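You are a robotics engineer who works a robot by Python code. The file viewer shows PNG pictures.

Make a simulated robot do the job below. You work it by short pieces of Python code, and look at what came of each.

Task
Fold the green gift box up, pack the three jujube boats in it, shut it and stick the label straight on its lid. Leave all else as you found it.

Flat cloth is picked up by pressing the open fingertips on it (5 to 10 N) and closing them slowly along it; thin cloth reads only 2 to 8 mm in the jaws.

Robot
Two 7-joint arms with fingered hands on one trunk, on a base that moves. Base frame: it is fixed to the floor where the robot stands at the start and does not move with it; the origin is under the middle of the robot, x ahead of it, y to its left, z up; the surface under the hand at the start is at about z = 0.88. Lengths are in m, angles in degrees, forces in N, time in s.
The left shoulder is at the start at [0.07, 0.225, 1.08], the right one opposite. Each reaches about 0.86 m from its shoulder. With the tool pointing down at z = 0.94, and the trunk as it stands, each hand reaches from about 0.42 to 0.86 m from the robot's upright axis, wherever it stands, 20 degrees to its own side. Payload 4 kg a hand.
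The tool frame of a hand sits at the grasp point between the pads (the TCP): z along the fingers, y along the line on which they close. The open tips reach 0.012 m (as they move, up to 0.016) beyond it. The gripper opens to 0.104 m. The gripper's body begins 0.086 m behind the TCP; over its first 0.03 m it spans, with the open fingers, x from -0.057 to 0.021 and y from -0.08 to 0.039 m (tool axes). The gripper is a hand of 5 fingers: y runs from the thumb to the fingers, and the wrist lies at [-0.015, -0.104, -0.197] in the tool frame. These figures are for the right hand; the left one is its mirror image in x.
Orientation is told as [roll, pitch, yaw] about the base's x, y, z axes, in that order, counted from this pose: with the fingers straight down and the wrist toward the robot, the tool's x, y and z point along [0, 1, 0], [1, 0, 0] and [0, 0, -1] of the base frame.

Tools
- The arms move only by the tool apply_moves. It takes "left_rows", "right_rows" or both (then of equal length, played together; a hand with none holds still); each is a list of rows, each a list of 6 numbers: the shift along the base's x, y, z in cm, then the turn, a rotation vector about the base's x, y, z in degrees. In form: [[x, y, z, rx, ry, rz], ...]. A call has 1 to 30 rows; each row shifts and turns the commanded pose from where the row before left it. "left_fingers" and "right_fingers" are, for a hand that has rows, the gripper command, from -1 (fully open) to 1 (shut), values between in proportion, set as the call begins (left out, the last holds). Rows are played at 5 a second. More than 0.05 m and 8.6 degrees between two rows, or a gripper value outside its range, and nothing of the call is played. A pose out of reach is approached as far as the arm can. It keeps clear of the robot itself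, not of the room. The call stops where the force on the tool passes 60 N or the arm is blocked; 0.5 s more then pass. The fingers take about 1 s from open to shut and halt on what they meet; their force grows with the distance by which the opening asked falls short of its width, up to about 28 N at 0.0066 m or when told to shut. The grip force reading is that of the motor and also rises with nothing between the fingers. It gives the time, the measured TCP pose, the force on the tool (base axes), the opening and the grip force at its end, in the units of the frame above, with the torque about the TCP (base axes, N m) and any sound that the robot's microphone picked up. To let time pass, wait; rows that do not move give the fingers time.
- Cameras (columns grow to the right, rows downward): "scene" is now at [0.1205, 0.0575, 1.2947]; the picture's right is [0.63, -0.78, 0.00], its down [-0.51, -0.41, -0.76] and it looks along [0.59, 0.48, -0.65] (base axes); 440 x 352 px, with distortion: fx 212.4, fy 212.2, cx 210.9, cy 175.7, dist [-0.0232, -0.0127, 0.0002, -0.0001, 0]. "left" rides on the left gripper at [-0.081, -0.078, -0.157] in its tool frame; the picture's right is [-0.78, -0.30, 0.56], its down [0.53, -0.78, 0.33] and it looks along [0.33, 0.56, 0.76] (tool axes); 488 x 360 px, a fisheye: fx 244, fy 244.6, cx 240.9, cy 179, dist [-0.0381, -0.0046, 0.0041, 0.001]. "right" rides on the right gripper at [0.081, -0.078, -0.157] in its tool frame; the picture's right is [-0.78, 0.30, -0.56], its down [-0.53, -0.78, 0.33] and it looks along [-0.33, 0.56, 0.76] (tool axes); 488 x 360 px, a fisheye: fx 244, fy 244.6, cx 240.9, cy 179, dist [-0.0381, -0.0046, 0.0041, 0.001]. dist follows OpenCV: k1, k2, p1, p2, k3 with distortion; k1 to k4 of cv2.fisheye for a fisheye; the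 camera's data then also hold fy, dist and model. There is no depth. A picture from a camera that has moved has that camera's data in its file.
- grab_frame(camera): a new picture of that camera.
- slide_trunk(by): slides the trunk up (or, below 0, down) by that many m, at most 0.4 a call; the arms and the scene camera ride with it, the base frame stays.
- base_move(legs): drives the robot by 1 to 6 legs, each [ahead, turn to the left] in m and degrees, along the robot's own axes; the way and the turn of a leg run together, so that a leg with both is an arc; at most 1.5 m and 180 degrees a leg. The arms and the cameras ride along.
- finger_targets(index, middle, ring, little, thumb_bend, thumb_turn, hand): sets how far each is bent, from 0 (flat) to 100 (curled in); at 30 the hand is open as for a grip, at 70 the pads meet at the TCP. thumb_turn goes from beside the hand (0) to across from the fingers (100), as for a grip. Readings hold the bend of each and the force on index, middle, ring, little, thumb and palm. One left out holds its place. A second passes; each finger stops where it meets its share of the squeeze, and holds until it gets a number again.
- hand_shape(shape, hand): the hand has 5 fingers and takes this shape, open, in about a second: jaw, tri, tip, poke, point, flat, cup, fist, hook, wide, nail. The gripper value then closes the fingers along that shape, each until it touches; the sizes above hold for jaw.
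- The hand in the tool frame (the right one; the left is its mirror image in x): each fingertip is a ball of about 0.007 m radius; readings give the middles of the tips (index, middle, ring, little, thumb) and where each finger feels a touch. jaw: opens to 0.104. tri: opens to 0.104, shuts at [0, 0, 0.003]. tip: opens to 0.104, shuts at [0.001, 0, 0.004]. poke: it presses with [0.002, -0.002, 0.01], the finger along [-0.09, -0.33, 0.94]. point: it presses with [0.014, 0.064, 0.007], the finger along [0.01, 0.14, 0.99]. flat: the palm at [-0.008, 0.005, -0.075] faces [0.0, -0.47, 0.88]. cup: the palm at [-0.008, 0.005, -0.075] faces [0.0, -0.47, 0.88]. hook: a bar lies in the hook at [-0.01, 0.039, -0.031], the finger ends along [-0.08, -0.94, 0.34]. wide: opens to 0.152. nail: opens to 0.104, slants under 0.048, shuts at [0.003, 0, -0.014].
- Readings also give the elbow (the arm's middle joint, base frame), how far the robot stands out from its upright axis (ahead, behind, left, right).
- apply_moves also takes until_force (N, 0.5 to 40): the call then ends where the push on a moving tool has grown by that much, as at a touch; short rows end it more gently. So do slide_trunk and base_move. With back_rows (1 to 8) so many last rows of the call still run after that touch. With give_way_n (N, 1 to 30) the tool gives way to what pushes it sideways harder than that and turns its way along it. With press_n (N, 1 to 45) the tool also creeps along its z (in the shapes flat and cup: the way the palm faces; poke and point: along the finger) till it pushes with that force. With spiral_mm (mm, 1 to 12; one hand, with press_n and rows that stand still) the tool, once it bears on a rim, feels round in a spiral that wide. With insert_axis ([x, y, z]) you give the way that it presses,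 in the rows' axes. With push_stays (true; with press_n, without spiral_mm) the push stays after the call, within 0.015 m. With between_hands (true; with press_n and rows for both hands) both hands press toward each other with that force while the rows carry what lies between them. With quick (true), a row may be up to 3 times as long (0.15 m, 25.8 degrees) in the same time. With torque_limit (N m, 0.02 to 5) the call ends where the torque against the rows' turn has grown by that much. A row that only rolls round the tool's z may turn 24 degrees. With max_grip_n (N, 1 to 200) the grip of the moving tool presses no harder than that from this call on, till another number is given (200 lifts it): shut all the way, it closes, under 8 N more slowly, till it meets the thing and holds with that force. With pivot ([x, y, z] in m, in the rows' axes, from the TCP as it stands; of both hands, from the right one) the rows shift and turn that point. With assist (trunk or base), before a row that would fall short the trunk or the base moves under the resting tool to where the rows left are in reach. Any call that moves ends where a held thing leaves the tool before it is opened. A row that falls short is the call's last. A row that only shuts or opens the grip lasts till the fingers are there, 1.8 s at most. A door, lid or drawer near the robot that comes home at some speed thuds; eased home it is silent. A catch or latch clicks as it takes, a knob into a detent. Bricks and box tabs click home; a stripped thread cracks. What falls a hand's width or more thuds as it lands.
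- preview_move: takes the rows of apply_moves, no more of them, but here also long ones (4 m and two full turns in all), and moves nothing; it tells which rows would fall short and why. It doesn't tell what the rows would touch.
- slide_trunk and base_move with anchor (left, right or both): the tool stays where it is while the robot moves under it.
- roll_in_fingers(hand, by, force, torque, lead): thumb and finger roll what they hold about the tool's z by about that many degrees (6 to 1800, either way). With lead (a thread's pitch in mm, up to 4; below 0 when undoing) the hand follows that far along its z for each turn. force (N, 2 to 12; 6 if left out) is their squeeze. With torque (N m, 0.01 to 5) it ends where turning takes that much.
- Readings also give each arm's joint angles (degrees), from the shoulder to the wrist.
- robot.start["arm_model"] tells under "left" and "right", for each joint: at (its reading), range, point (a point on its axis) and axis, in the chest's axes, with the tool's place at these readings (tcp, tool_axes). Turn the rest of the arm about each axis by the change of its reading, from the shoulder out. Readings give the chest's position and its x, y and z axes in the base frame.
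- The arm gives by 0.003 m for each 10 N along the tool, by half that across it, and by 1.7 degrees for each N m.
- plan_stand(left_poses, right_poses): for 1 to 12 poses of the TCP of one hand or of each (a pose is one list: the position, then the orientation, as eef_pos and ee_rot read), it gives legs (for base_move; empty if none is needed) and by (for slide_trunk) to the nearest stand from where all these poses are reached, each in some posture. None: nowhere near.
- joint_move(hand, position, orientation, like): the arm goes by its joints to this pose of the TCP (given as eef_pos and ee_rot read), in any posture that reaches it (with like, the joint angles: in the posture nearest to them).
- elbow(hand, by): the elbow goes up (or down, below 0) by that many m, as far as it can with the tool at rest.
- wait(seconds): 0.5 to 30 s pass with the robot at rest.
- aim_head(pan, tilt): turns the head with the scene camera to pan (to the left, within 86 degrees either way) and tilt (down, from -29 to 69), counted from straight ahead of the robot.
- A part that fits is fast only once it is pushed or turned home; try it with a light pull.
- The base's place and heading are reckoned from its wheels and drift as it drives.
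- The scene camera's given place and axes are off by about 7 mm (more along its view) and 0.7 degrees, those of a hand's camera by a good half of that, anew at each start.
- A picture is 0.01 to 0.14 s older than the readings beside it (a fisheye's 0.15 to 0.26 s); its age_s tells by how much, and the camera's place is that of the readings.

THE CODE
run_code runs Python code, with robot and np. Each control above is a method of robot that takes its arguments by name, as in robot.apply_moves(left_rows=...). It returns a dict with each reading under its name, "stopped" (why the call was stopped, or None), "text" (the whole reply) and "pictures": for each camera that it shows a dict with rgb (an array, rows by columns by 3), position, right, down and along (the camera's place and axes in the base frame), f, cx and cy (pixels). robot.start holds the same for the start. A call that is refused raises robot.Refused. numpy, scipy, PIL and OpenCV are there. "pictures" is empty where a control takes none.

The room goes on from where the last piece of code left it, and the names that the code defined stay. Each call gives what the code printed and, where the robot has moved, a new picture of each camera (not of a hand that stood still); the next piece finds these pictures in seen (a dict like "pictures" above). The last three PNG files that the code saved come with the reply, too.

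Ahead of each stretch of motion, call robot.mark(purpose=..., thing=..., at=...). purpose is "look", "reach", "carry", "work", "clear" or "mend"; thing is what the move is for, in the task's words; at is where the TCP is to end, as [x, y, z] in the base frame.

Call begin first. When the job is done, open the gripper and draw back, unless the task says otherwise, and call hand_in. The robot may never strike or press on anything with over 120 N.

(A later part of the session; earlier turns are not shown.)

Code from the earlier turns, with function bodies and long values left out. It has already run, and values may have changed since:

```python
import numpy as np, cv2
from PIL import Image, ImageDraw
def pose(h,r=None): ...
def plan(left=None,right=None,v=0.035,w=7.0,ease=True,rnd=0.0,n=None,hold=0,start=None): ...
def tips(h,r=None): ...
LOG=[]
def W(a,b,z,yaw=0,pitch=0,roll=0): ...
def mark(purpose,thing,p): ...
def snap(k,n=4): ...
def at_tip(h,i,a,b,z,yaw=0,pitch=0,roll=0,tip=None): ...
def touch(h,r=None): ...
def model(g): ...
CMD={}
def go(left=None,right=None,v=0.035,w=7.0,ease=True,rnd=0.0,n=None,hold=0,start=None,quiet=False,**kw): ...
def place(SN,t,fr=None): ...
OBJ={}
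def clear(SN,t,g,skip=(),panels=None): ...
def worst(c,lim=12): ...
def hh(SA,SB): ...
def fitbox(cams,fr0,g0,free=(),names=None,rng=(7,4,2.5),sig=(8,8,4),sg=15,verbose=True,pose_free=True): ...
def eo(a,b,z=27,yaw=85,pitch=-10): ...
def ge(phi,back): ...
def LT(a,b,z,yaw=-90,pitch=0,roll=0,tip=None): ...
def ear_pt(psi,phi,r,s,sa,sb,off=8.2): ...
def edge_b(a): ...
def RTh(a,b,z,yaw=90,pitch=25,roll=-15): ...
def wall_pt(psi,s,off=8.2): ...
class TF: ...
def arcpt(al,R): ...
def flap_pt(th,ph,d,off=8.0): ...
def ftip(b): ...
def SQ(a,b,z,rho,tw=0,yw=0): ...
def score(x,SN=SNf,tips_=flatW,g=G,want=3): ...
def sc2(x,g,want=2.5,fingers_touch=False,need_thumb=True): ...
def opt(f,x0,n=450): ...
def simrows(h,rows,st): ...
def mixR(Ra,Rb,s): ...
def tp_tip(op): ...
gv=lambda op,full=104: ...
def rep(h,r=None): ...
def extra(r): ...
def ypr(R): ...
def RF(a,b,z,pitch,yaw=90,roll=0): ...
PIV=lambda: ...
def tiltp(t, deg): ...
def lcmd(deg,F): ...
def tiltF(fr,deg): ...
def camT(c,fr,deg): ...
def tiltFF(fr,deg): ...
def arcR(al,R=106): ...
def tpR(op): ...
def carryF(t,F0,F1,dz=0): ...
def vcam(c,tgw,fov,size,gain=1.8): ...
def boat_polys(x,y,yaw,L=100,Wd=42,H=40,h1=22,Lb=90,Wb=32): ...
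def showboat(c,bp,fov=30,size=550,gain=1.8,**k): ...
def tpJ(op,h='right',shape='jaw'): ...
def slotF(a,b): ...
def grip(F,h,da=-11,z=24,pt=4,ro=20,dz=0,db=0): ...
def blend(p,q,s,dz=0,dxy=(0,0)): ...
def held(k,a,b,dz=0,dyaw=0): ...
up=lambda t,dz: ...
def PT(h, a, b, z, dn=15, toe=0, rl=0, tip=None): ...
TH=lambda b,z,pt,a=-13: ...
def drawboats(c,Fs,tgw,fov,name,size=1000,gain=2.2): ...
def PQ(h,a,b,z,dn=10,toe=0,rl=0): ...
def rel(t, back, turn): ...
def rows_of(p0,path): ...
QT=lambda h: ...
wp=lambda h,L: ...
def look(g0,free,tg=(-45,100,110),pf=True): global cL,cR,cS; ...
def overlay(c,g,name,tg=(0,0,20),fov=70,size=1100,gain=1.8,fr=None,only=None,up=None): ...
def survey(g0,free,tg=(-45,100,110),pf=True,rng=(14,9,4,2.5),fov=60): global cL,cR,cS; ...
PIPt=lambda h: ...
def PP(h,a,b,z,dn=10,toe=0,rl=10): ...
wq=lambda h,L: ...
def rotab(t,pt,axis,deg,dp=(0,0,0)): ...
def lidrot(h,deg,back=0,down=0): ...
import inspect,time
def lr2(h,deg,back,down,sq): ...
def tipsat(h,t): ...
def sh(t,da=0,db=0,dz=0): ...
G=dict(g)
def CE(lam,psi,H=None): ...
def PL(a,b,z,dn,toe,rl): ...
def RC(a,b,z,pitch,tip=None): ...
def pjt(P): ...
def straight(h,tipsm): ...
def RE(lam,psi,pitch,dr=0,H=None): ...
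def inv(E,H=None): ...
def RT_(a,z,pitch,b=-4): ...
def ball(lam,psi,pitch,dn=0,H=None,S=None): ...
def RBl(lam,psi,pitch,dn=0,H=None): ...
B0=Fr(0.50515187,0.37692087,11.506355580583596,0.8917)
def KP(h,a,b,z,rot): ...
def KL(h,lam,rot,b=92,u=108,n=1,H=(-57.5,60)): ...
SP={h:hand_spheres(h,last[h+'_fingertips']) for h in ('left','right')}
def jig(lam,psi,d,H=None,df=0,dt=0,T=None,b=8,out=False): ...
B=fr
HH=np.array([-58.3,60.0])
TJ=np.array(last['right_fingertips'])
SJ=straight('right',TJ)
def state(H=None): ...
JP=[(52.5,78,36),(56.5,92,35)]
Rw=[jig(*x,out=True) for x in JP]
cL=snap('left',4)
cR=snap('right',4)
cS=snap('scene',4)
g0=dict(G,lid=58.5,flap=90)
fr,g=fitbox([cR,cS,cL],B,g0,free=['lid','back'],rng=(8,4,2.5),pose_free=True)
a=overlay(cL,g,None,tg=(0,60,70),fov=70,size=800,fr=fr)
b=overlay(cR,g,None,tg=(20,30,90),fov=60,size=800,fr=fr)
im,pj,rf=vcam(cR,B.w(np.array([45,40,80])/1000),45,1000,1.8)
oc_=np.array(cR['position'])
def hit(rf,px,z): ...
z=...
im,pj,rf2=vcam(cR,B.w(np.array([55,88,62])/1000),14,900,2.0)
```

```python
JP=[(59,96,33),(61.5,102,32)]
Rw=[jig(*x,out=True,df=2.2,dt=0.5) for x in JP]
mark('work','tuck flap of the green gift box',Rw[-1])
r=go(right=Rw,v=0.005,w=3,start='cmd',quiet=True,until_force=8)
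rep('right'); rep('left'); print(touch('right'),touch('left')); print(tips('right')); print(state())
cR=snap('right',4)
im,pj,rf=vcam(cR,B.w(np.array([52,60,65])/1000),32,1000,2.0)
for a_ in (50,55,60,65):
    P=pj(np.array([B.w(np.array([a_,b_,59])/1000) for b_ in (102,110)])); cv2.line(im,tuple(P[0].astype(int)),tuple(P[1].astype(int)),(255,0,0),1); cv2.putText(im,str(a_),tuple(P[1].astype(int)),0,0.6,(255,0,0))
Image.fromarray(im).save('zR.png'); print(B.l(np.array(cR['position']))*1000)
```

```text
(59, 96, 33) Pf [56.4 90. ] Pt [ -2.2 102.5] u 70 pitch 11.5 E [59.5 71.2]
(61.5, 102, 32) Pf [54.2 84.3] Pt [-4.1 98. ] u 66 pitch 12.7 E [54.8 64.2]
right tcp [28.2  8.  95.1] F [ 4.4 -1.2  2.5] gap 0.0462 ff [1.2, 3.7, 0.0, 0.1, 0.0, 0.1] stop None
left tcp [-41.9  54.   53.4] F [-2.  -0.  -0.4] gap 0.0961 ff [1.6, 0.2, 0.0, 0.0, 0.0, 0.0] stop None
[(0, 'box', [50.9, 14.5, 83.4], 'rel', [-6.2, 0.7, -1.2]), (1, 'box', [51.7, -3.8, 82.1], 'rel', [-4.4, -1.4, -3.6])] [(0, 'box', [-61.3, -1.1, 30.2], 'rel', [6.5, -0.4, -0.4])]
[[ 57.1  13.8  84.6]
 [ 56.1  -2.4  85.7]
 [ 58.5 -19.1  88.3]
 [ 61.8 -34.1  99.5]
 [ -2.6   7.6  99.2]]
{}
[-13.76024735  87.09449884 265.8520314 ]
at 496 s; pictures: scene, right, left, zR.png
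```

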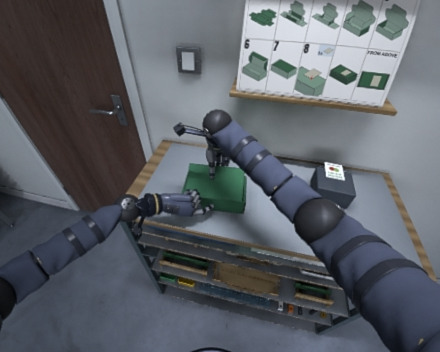

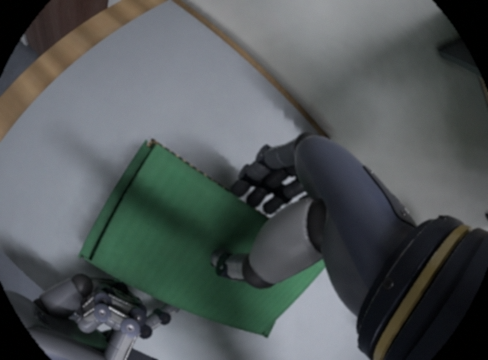

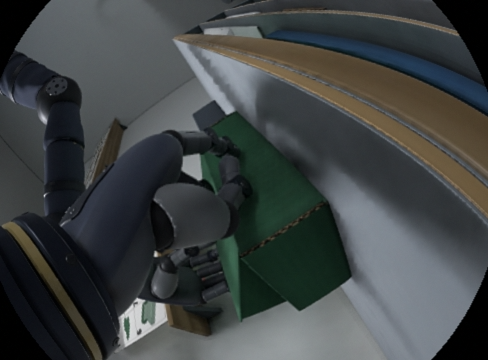

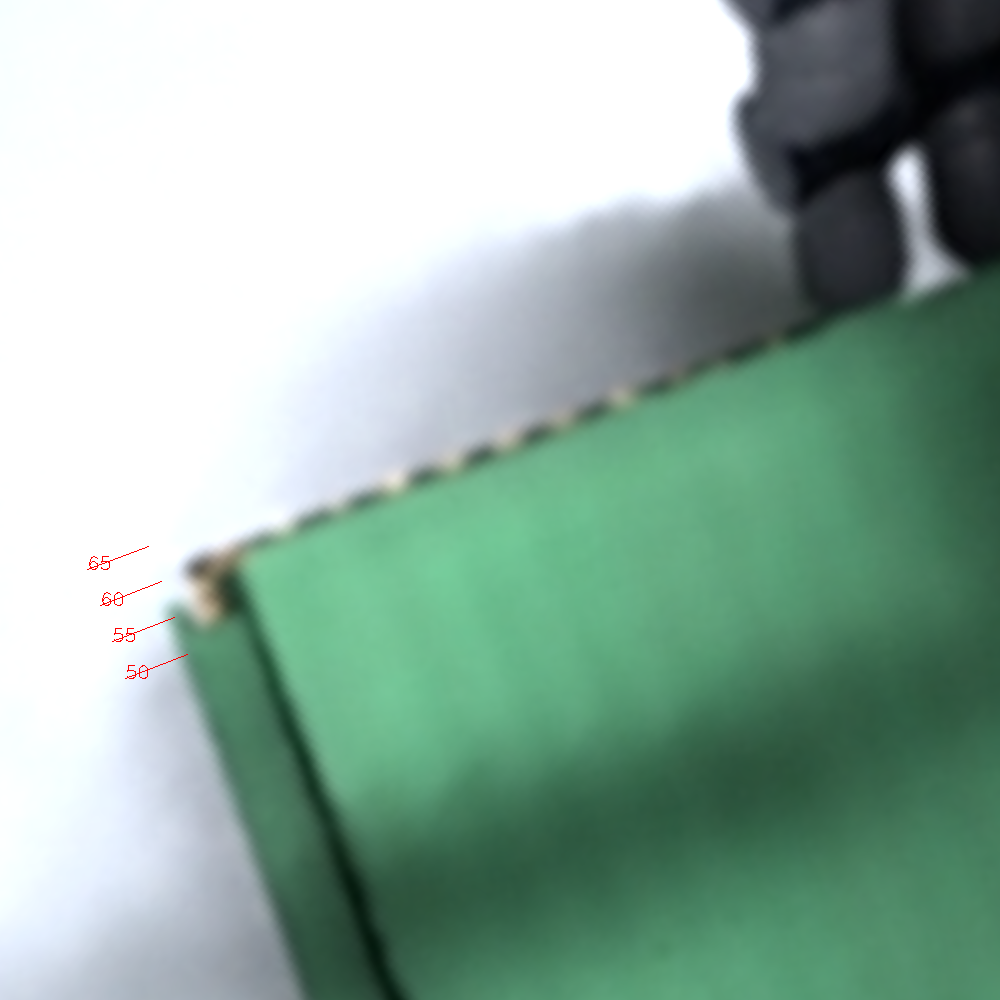

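```python
JP=[(64,104,31.5),(68,105,30)]
Rw=[jig(*x,out=True,df=2.6,dt=1.0) for x in JP]
mark('work','tuck flap of the green gift box',Rw[-1])
r=go(right=Rw,v=0.004,w=3,start='cmd',quiet=True,until_force=10)
rep('right'); rep('left'); print(touch('right'),touch('left')); print(tips('right')); print(state())
cR=snap('right',4); cL=snap('left',4); cS=snap('scene',4)
fr,g=fitbox([cR,cS,cL],B,dict(G,lid=69,flap=104),free=['lid','back'],rng=(8,4,2.5),pose_free=True)
im,pj,rf=vcam(cR,B.w(np.array([52,60,65])/1000),32,800,2.0)
Image.fromarray(np.hstack([overlay(cL,g,None,tg=(0,60,60),fov=60,size=800,fr=fr),im])).save('zR.png')
```

```text
(64, 104, 31.5) Pf [53.6 79.3] Pt [-4.4 94.1] u 63 pitch 13.7 E [53.1 58.9]
(68, 105, 30) Pf [54.  72.8] Pt [-3.5 89.7] u 62 pitch 15.8 E [51.9 51. ]
right tcp [27.1  7.7 87.1] F [4.3 0.7 7. ] gap 0.045 ff [1.5, 3.1, 0.0, 0.0, 3.3, 0.0] stop None
left tcp [-40.6  54.3  53.3] F [-2.4 -0.8  0.2] gap 0.0 ff [2.0, 0.0, 0.0, 0.0, 0.0, 0.0] stop None
[(0, 'box', [48.4, 13.6, 75.2], 'rel', [-5.6, 0.4, -1.8]), (1, 'box', [48.7, -3.6, 75.0], 'rel', [-5.6, -0.9, -1.1]), (4, 'box', [-0.9, 7.4, 87.1], 'rel', [2.6, 0.1, -5.8])] [(0, 'box', [-60.7, 0.6, 29.6], 'rel', [4.8, -0.4, 0.4])]
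[[ 54.   13.2  77. ]
 [ 54.3  -2.7  76.1]
 [ 56.9 -19.4  78.6]
 [ 60.8 -34.4  89.7]
 [ -3.5   7.3  92.9]]
{'lam': np.float64(65.44892470743723), 'u': np.float64(63.475743398561306), 'C': array([ 43.7, 106.6]), 0: (np.float64(107.4), np.float64(31.7), array([50.1, 55.6])), 1: (np.float64(106.9), np.float64(32.0), array([50.5, 55.6]))}
edges 264 med 1.29 shift [-2.2  0.3 -0.8] sd [0.3 0.2 0.1 0.5 0.4] {'lid': 64.9, 'back': 89.3}
at 497 s; pictures: scene, right, left, zR.png
```

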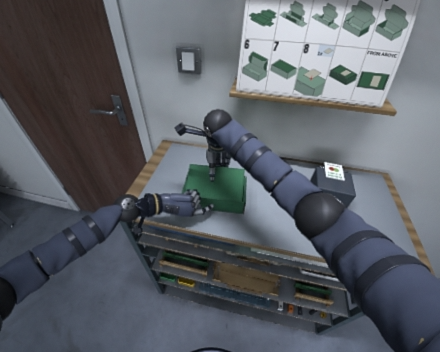

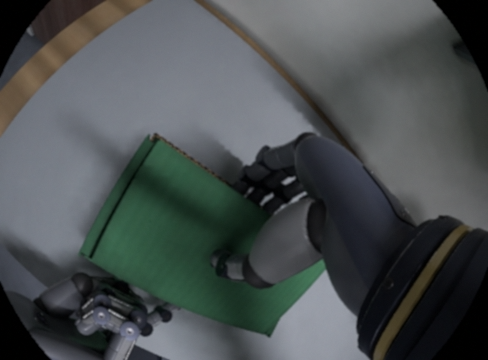

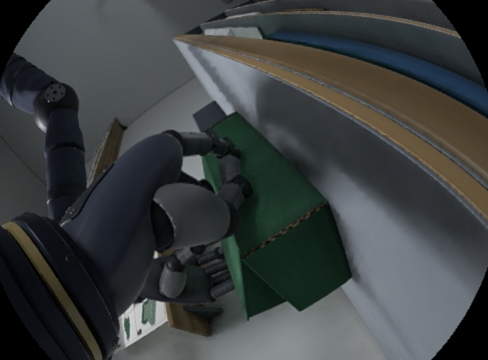

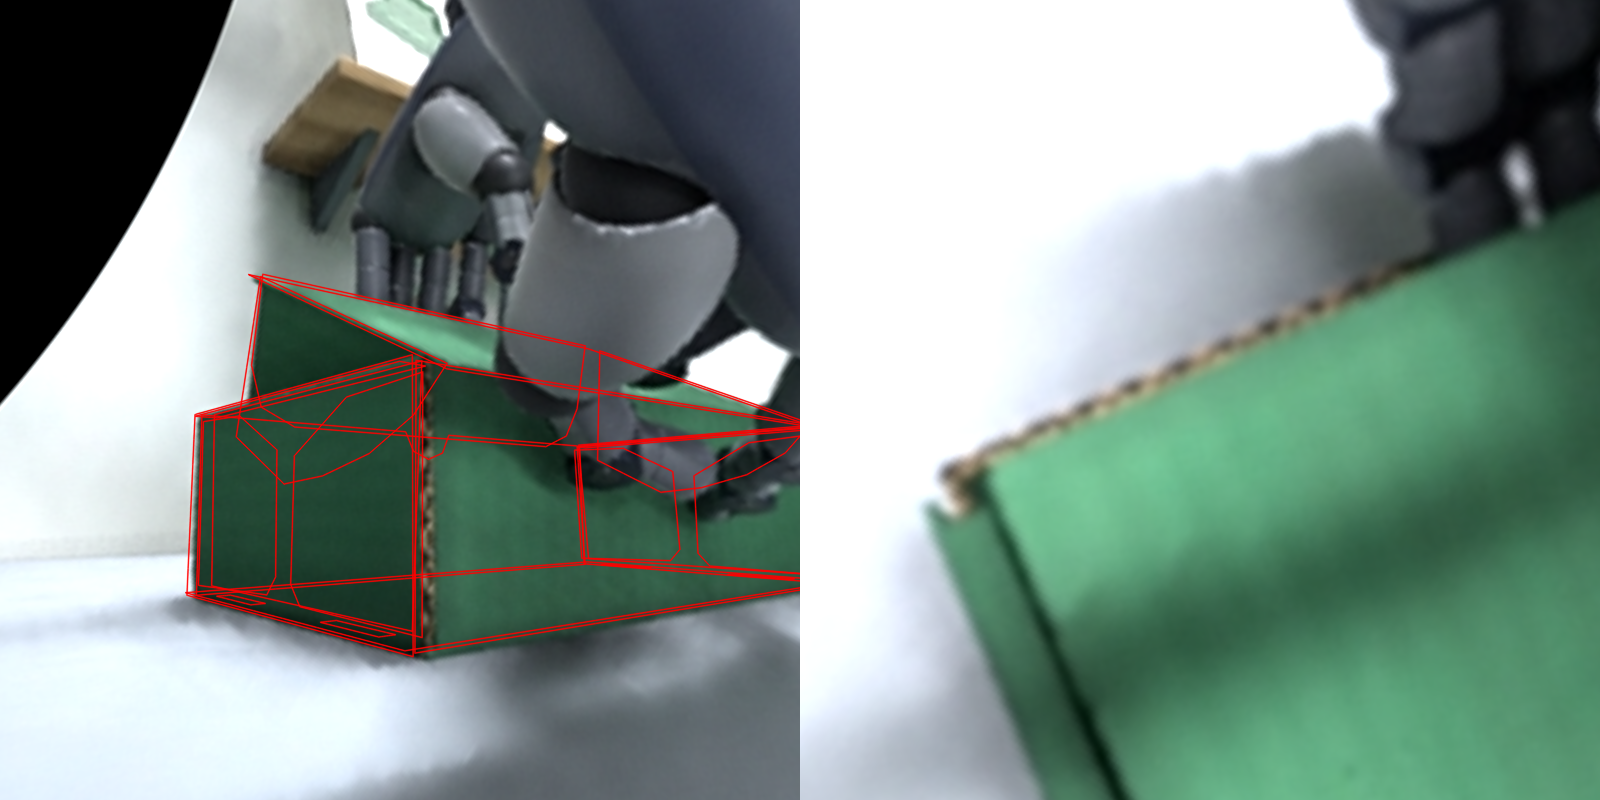

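```python
def TP(lam,u,pitch,dt):
    l=np.radians(lam); p=HH+u*np.array([np.sin(l),np.cos(l)])+(6.5-dt)*np.array([-np.cos(l),np.sin(l)])
    return at_tip('right',4,p[0],8,p[1],0,pitch,0,tip=TJ[4])
tc=CMD['right']; print((B.l(tc[0]+tc[1]@TJ[4])*1000).round(1))
seq=[(69,65,10,3),(74,66,4,3.5),(80,67,-2,3.5)]
Rw=[TP(*x) for x in seq]
for x,t in zip(seq,Rw): print(x,(B.l(t[0]+t[1]@TJ[4])*1000).round(1),(B.l(t[0]+t[1]@TJ[1])*1000).round(1),worst(clear(SJ,t,dict(G,lid=x[0]+2,flap=95)),10),hh(place(SP['left'],pose('left')),place(SJ,t)))
mark('work','lid of the green gift box',Rw[-1])
r=go(right=Rw,v=0.005,w=3,start='cmd',quiet=True,until_force=14)
rep('right'); rep('left'); print(touch('right'),touch('left')); print(tips('right')); print(state())
cR=snap('right',4); cL=snap('left',4)
im,pj,rf=vcam(cR,B.w(np.array([40,40,65])/1000),50,800,2.0)
Image.fromarray(np.hstack([vcam(cL,B.w(np.array([0,60,60])/1000),60,800,2.0)[0],im])).save('zR.png')
```

```text
[-3.5  8.4 89.7]
(69, 65, 10, 3) [ 1.1  8.  86.6] [59.2 -3.  76. ] {'lid': (-1.9, 'thumb3'), 'flap': (1.2, 'middle3'), 'front': (9.4, 'index3')} (66.7, 'ring1', 'thumb2')
(74, 66, 4, 3.5) [ 4.3  8.  81.1] [63.2 -3.  76.7] {'lid': (-2.3, 'thumb3'), 'flap': (6.1, 'middle3')} (66.3, 'ring1', 'thumb2')
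(80, 67, -2, 3.5) [ 7.2  8.  74.6] [66.1 -3.  76.3] {'lid': (-2.1, 'thumb3'), 'flap': (8.9, 'middle3')} (65.9, 'ring1', 'thumb2')
t 499.4 stopped stopped in row 7 (right hand): the force on the tool changed by as much as was asked; the commanded pose now lies on the row's line, as far along as the tool got
L box [-41.6  55.6  53.9] rpy [  75.6    8.7 -111.5] F [-0.1  0.2 -0.3] gap 0.0 point bend [29.0, 100.0, 100.0, 100.0, 98.0, 87.0] ff [0.1, 0.0, 0.0, 0.0, 0.1, 0.0]
R box [31.5 10.3 92.4] rpy [0.4 4.8 0.1] F [-2.3 -0.9  5.8] gap 0.0466 jaw bend [53.0, 53.0, 53.0, 53.0, 53.0, 100.0] ff [0.0, 0.0, 0.1, 0.0, 6.0, 0.0]
  | right_touch: [-, -, -, -, [-0.0021, -0.031, 0.0084]] | right joints allow a turn about the tool's z of: [50.0, -90.0] | stopped in row 7 (right hand): the force on the tool changed by as much as was asked; the commanded pose now lies on the row's line, as far along as the tool got
right tcp [31.5 10.3 92.4] F [-2.3 -0.9  5.8] gap 0.0466 ff [0.0, 0.0, 0.1, 0.0, 6.0, 0.0] stop stopped in row 7 (right hand): the force on the tool changed by as much as was asked; the commanded pose now lies on the row's line, as far along as the tool got
left tcp [-41.6  55.6  53.9] F [-0.1  0.2 -0.3] gap 0.0 ff [0.1, 0.0, 0.0, 0.0, 0.1, 0.0] stop stopped in row 7 (right hand): the force on the tool changed by as much as was asked; the commanded pose now lies on the row's line, as far along as the tool got
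[(4, 'box', [-0.1, 8.2, 86.6], 'rel', [2.0, -0.7, -5.7])] None
[[ 60.4  15.7  85.7]
 [ 60.4   0.   86.7]
 [ 61.3 -17.1  89.1]
 [ 64.5 -33.3 101.3]
 [ -2.1   8.8  92.3]]
{'lam': np.float64(66.15378413342559), 'u': np.float64(63.99062431325388), 'C': array([ 44.2, 105.3])}
at 499 s; pictures: scene, right, zR.png
```

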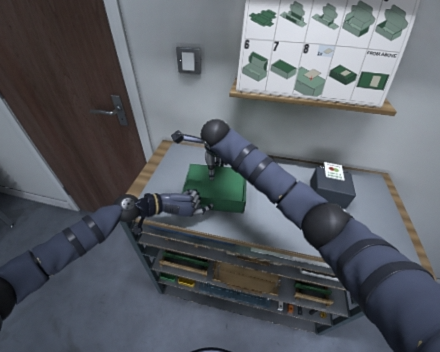

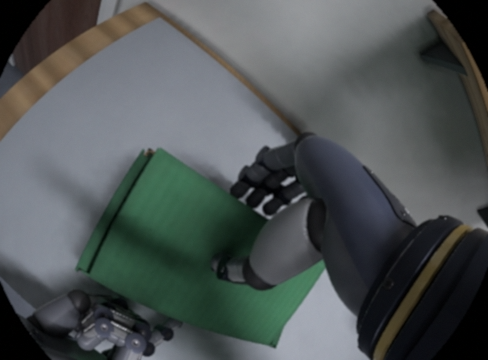

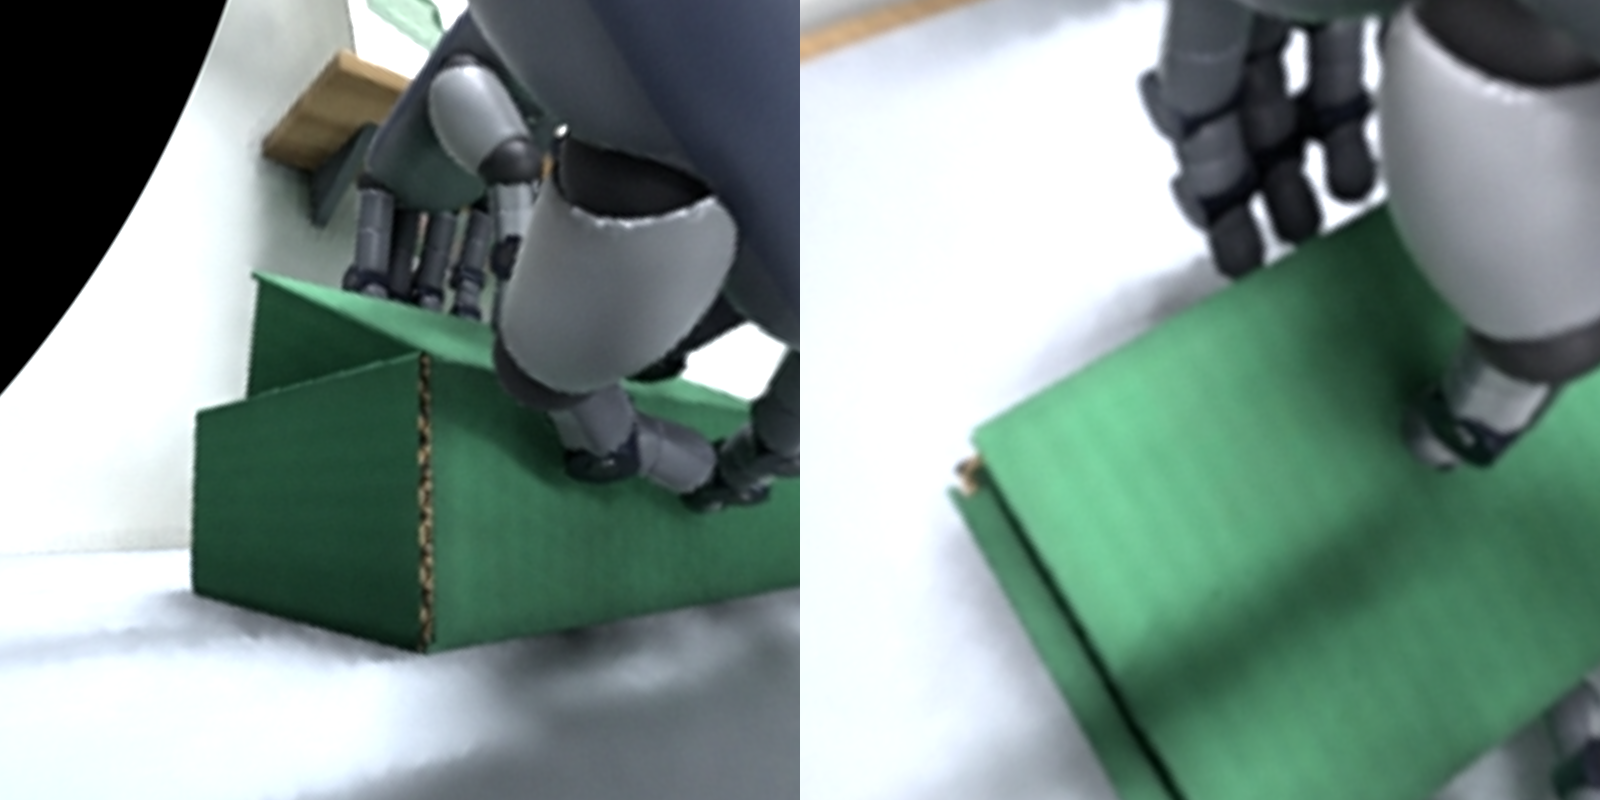

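```python
CMD['right']=pose('right')
cR=snap('right',12); cS=snap('scene',12)
a=vcam(cR,B.w(np.array([15,93,60])/1000),36,900,5.0)[0]; b=vcam(cS,B.w(np.array([0,0,60])/1000),28,900,2.0)[0]
Image.fromarray(np.hstack([a,b])).save('zR.png')
print(type(LOG),len(LOG),type(LOG[-1])); 
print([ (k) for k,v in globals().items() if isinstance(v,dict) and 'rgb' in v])
x=LOG[-1]; print(x.keys() if isinstance(x,dict) else [type(y) for y in x])
```

```text
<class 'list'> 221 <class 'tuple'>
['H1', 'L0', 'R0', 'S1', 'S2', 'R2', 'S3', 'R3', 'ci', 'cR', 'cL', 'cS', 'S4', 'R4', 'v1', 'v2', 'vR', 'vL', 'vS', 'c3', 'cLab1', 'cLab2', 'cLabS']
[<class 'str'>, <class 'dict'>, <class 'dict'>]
at 499 s; pictures: zR.png
```

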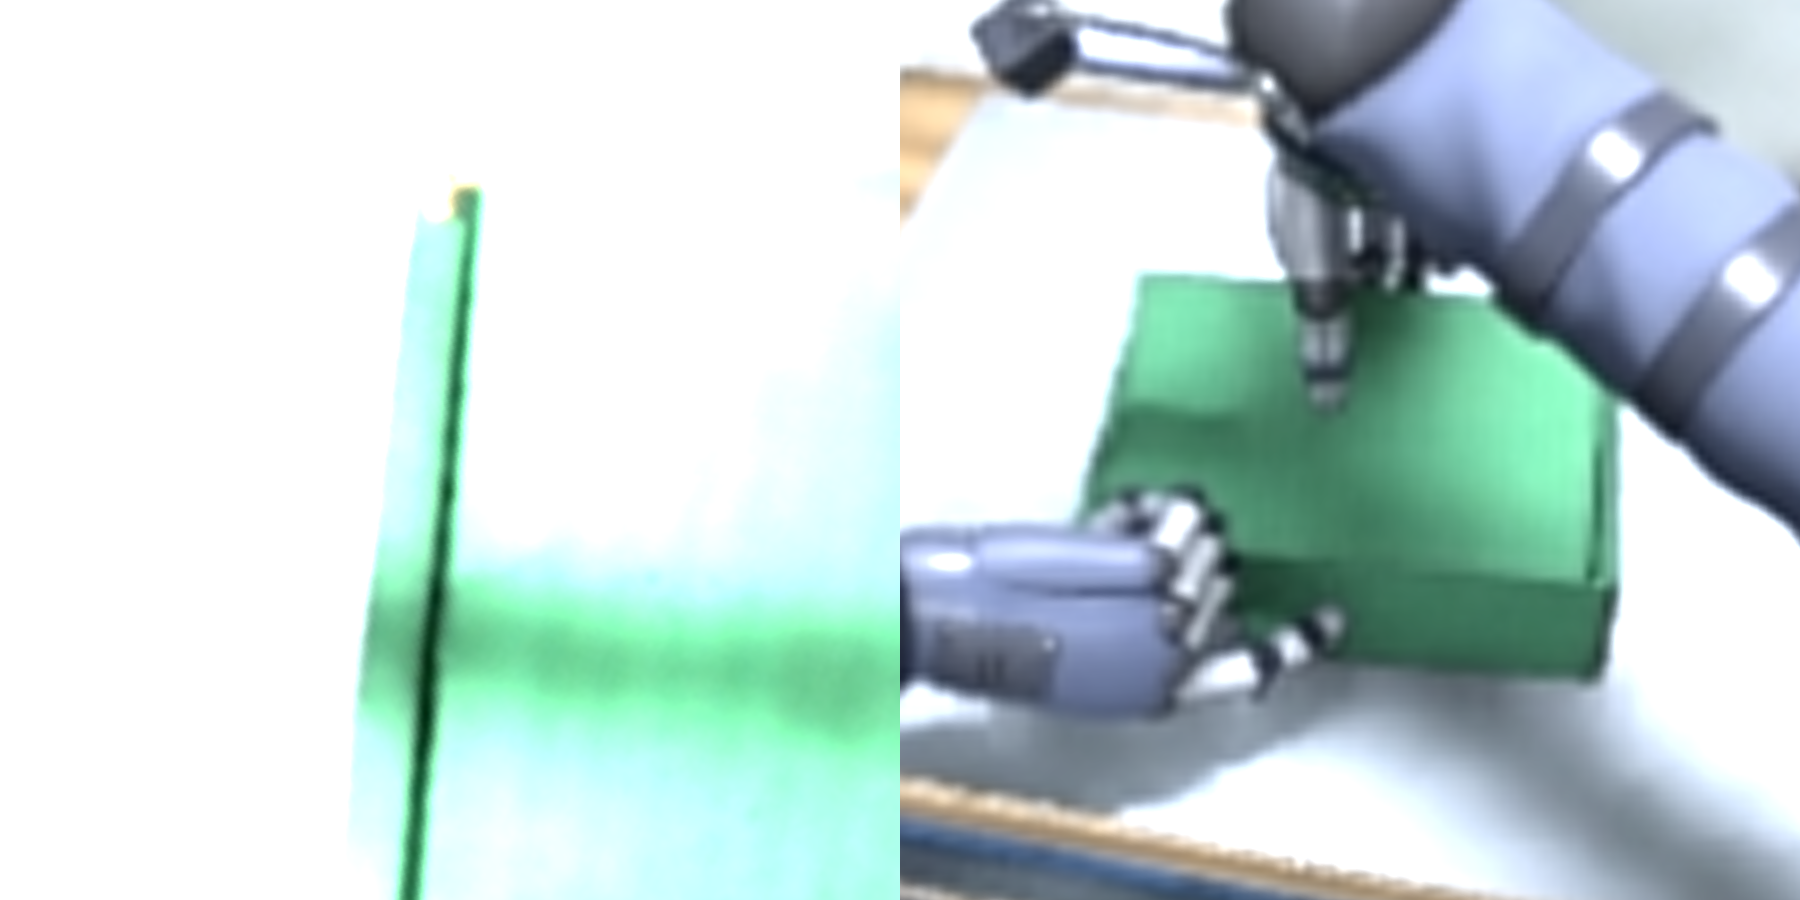

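```python
for i,x in enumerate(LOG):
    if i>150: print(i,x[0],x[2].get('t'),list(x[2].get('pictures',{}).keys()) if isinstance(x[2].get('pictures',{}),dict) else None,end=' | ')
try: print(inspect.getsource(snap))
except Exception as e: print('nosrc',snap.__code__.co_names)
```

```text
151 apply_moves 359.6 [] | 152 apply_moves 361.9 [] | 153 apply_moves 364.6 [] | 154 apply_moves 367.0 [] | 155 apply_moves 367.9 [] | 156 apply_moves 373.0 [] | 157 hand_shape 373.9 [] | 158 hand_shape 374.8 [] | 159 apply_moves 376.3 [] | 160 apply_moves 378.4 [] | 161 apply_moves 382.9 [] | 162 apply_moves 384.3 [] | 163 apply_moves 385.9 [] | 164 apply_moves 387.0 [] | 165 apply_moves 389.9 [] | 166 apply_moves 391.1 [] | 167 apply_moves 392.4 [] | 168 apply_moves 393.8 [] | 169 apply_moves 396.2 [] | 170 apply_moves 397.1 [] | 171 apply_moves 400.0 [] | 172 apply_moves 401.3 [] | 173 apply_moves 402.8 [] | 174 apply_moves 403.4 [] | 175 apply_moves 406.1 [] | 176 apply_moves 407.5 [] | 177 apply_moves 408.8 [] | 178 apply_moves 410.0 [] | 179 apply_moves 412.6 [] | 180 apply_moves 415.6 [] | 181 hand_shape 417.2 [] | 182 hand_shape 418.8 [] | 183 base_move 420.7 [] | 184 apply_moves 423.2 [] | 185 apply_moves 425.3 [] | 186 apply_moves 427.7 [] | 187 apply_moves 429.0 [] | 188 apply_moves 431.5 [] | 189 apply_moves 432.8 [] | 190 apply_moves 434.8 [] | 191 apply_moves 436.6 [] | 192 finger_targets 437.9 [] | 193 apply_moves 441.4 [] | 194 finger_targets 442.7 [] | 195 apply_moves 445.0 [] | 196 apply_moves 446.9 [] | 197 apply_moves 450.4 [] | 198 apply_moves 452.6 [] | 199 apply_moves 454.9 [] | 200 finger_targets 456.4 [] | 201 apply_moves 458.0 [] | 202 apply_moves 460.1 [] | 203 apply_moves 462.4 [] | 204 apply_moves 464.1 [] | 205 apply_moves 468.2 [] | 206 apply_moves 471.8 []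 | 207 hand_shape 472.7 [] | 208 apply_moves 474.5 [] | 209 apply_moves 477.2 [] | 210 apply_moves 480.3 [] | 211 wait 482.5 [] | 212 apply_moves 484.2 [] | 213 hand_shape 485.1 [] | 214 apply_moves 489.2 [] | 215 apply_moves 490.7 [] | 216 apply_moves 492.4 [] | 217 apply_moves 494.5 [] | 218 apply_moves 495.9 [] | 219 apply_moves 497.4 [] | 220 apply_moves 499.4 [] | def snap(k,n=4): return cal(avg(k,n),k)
at 499 s; pictures: none, as the robot has not moved
```

```python
for k in ('white','yellow','red'):
    F,hs=OBJ[k]; cs=np.array([B0.l(F.w(np.array([sx*hs[0],sy*hs[1],hs[2]])/1000))*1000 for sx,sy in ((1,1),(1,-1),(-1,-1),(-1,1))]); print(k,(B0.l(F.o)*1000).round(1),round(F.yaw-B0.yaw,1),cs.round(1).tolist())
for lam in (62,64,66,68):
    P=np.array(model(dict(G,lid=lam,back=90,wL=86))['wL']); P=P*1000 if np.abs(P).max()<1 else P; print(lam,P.round(1).tolist())
import os; print(sorted([(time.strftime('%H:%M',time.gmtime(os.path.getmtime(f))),f) for f in os.listdir('.') if f.endswith('.png')])[-25:])
```

```text
white [-4.2 70.   0. ] 0.1 [[44.3, 87.6, 16.0], [44.3, 52.6, 16.0], [-52.6, 52.4, 16.0], [-52.7, 87.4, 16.0]]
yellow [-0.2 35.   0. ] 0.1 [[48.2, 52.6, 16.0], [48.3, 17.6, 16.0], [-48.7, 17.4, 16.0], [-48.8, 52.4, 16.0]]
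red [ -5.1 -35.5   0. ] 0.1 [[43.4, -17.9, 16.0], [43.4, -52.9, 16.0], [-53.6, -53.1, 16.0], [-53.6, -18.1, 16.0]]
62 [[-56.3, 91.1, 58.4], [-45.4, 92.1, 48.5], [-29.1, 93.0, 41.4], [-8.9, 94.0, 37.4], [10.8, 94.7, 36.6], [43.4, 94.7, 54.0], [34.6, 91.1, 106.8]]
64 [[-56.3, 91.1, 58.4], [-45.7, 92.1, 48.1], [-29.7, 93.0, 40.4], [-9.7, 94.0, 35.8], [10.0, 94.7, 34.2], [43.2, 94.7, 50.5], [36.3, 91.1, 103.5]]
66 [[-56.3, 91.1, 58.3], [-46.1, 92.1, 47.7], [-30.4, 93.0, 39.4], [-10.5, 94.0, 34.1], [9.1, 94.7, 31.9], [42.9, 94.7, 46.9], [37.8, 91.1, 100.2]]
68 [[-56.3, 91.1, 58.3], [-46.5, 92.1, 47.3], [-31.0, 93.0, 38.5], [-11.3, 94.0, 32.5], [8.2, 94.7, 29.6], [42.5, 94.7, 43.4], [39.2, 91.1, 96.9]]
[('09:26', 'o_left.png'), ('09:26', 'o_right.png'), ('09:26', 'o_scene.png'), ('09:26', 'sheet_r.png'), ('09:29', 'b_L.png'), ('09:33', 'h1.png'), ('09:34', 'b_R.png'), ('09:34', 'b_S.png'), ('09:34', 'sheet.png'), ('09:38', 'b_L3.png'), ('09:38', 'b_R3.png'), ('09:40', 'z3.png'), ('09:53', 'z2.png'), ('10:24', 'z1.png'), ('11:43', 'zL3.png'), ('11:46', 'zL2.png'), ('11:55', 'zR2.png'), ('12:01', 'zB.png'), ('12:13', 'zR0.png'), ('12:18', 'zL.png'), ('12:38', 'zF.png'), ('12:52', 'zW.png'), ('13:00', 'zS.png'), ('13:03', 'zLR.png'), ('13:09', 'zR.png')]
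at 499 s; pictures: none, as the robot has not moved
```

View zB.png

```text
The path zB.png is not an absolute path, it should start with `/`. Maybe you meant /zB.png?
```

```python
print(os.getcwd())
for f,n in (('zB.png','y1.png'),('zL.png','y2.png'),('zR2.png','y3.png')):
    im=Image.open(f).convert('RGB'); print(f,im.size); im.thumbnail((1400,1400)); im.save(n)
```

```text
/workdir/runs/start0
zB.png (1500, 750)
zL.png (800, 800)
zR2.png (1100, 1100)
at 499 s; pictures: y1.png, y2.png, y3.png
```

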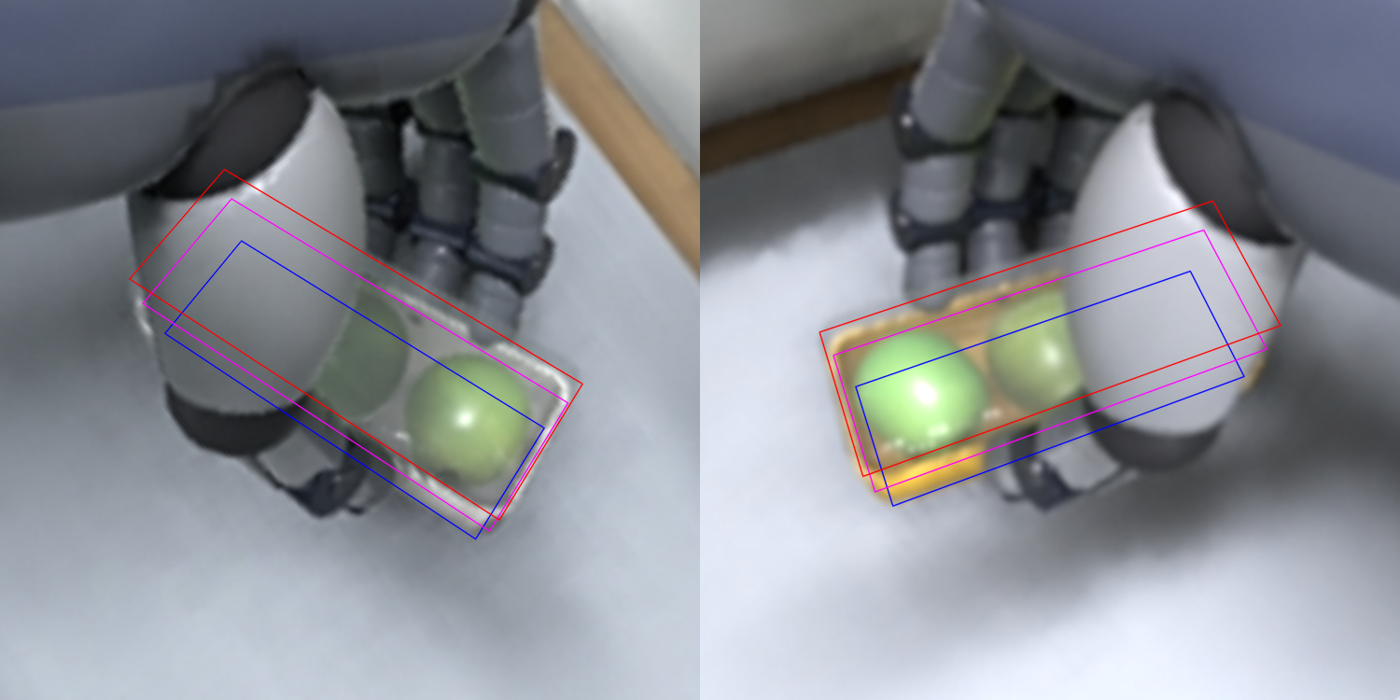

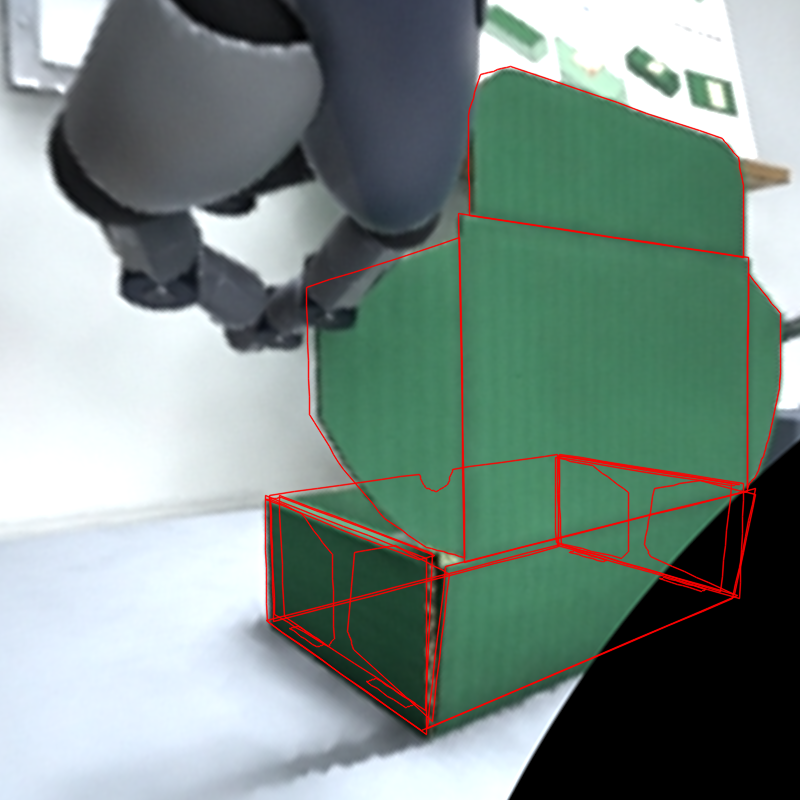

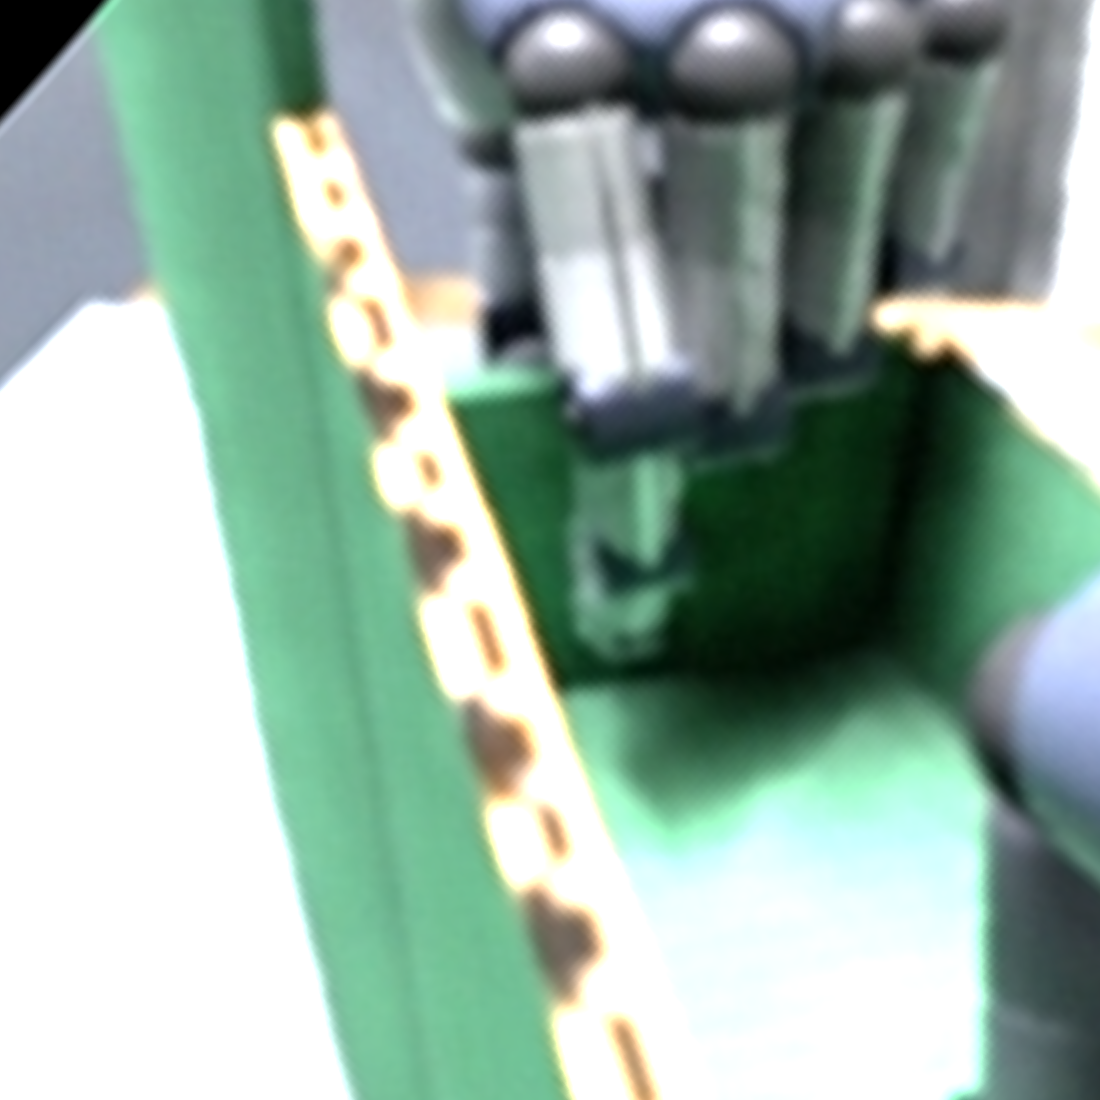

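```python
t0=pose('right'); CMD['right']=t0
Rw=[TP(60,64,0,0),TP(50,66,-8,-3),W(45,16,165,0,2),W(72,21,172,0,18)]
Rw[0]=(Rw[0][0]+B.R@np.array([0.006,0,0]),Rw[0][1]); Rw[1]=(Rw[1][0]+B.R@np.array([0.0,0,0.0]),Rw[1][1])
for t in Rw: print((B.l(t[0]+t[1]@TJ[4])*1000).round(),(B.l(t[0]+t[1]@TJ[1])*1000).round(),[worst(clear(SJ,t,dict(G,lid=l,flap=p)),12) for l,p in ((62,92),(52,64),(46,62))])
print(CE(60,64),CE(50,64),CE(45,64))
```

```text
[-0.  8. 98.] [59. -3. 97.] [{'lid': (-2.3, 'thumb3'), 'flap': (4.8, 'middle3')}, {'lid': (-8.0, 'thumb3'), 'flap': (-7.1, 'little3')}, {'flap': (-7.6, 'ring2'), 'lid': (-6.9, 'thumb2')}]
[-14.   8. 110.] [ 45.  -3. 118.] [{'lid': (0.7, 'middle3'), 'flap': (1.7, 'middle3')}, {'flap': (-6.1, 'ring3'), 'lid': (3.3, 'thumb3')}, {'flap': (-6.4, 'ring3'), 'lid': (-3.9, 'thumb3')}]
[ 15.  16. 163.] [ 74.   5. 160.] [{}, {}, {}]
[ 42.  21. 178.] [ 98.  10. 160.] [{}, {}, {}]
(array([ 38.78144776, 116.05      ]), array([81.39397899, 87.30748476])) (array([ 27.57358207, 132.05649105]), array([ 74.5298186 , 111.15022759])) (array([ 20.96667017, 139.26667017]), array([ 69.56632496, 122.53246703]))
at 499 s; pictures: none, as the robot has not moved
```

```python
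def TH(a,z,pitch): return at_tip('right',4,a,8,z,0,pitch,0,tip=TJ[4])
Rw=[TH(-2,94,-14),TH(-4,103,-26),TH(-8,128,-25),W(35,16,168,0,-3),W(72,21,172,0,18)]
gs=[dict(G,lid=l,flap=p) for l,p in ((67,98),(59,70),(47,62),(46,62),(46,62))]
for t,g_ in zip(Rw,gs): print((B.l(t[0]+t[1]@TJ[4])*1000).round(),(B.l(t[0]+t[1]@TJ[1])*1000).round(),worst(clear(SJ,t,g_),25))
txt=robot.preview_move(**plan(None,Rw,0.025,6,start=dict(CMD),rnd=0.005))['text']; print(txt.split('\n')[0])
if 'short' not in txt:
    mark('mend','white jujube boat',Rw[-1])
    r=go(right=Rw,v=0.025,w=6,start='cmd',quiet=True,rnd=0.005)
    rep('right'); rep('left')
    cR=snap('right',10); cL=snap('left',4); cS=snap('scene',4)
    fr,g=fitbox([cR,cS,cL],B,dict(G,lid=50,flap=62),free=['lid','back','flap'],rng=(14,8,4,2.5),pose_free=True)
    print(B.l(np.array(cR['position']))*1000)
    a=overlay(cL,g,None,tg=(0,60,80),fov=60,size=800,fr=fr); b=vcam(cR,B.w(np.array([30,85,45])/1000),20,800,3.0)[0]
    Image.fromarray(np.hstack([a,b])).save('zR.png')
```

```text
[-2.  8. 94.] [ 55.  -3. 108.] {'lid': (1.4, 'thumb3'), 'flap': (7.2, 'middle3')}
[ -4.   8. 103.] [ 49.  -3. 129.] {'lid': (0.6, 'thumb3'), 'flap': (10.3, 'middle3')}
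[ -8.   8. 128.] [ 46.  -3. 153.] {'lid': (6.1, 'thumb3'), 'flap': (16.1, 'middle3')}
[  5.  16. 163.] [ 64.   5. 166.] {'flap': (20.8, 'thumb3'), 'lid': (21.0, 'thumb3')}
[ 42.  21. 178.] [ 98.  10. 160.] {}
every row is in reach
right tcp [ 74.2  19.5 166.6] F [-0.5 -0.4  0.1] gap 0.0453 ff [0.0, 0.0, 0.1, 0.0, 0.0, 0.0] stop None
left tcp [-39.4  54.1  52.9] F [-0.7 -0.2 -0.5] gap 0.0959 ff [0.7, 0.0, 0.0, 0.1, 0.0, 0.0] stop None
edges 275 med 0.84 shift [0.7 0.6 0. ] sd [ 0.3  0.2  0.1  0.4  0.4 15.1] {'lid': 64.0, 'back': 89.4, 'flap': 55.9}
[ 47.46483174  99.60335586 341.61294404]
at 503 s; pictures: scene, right, left, zR.png
```

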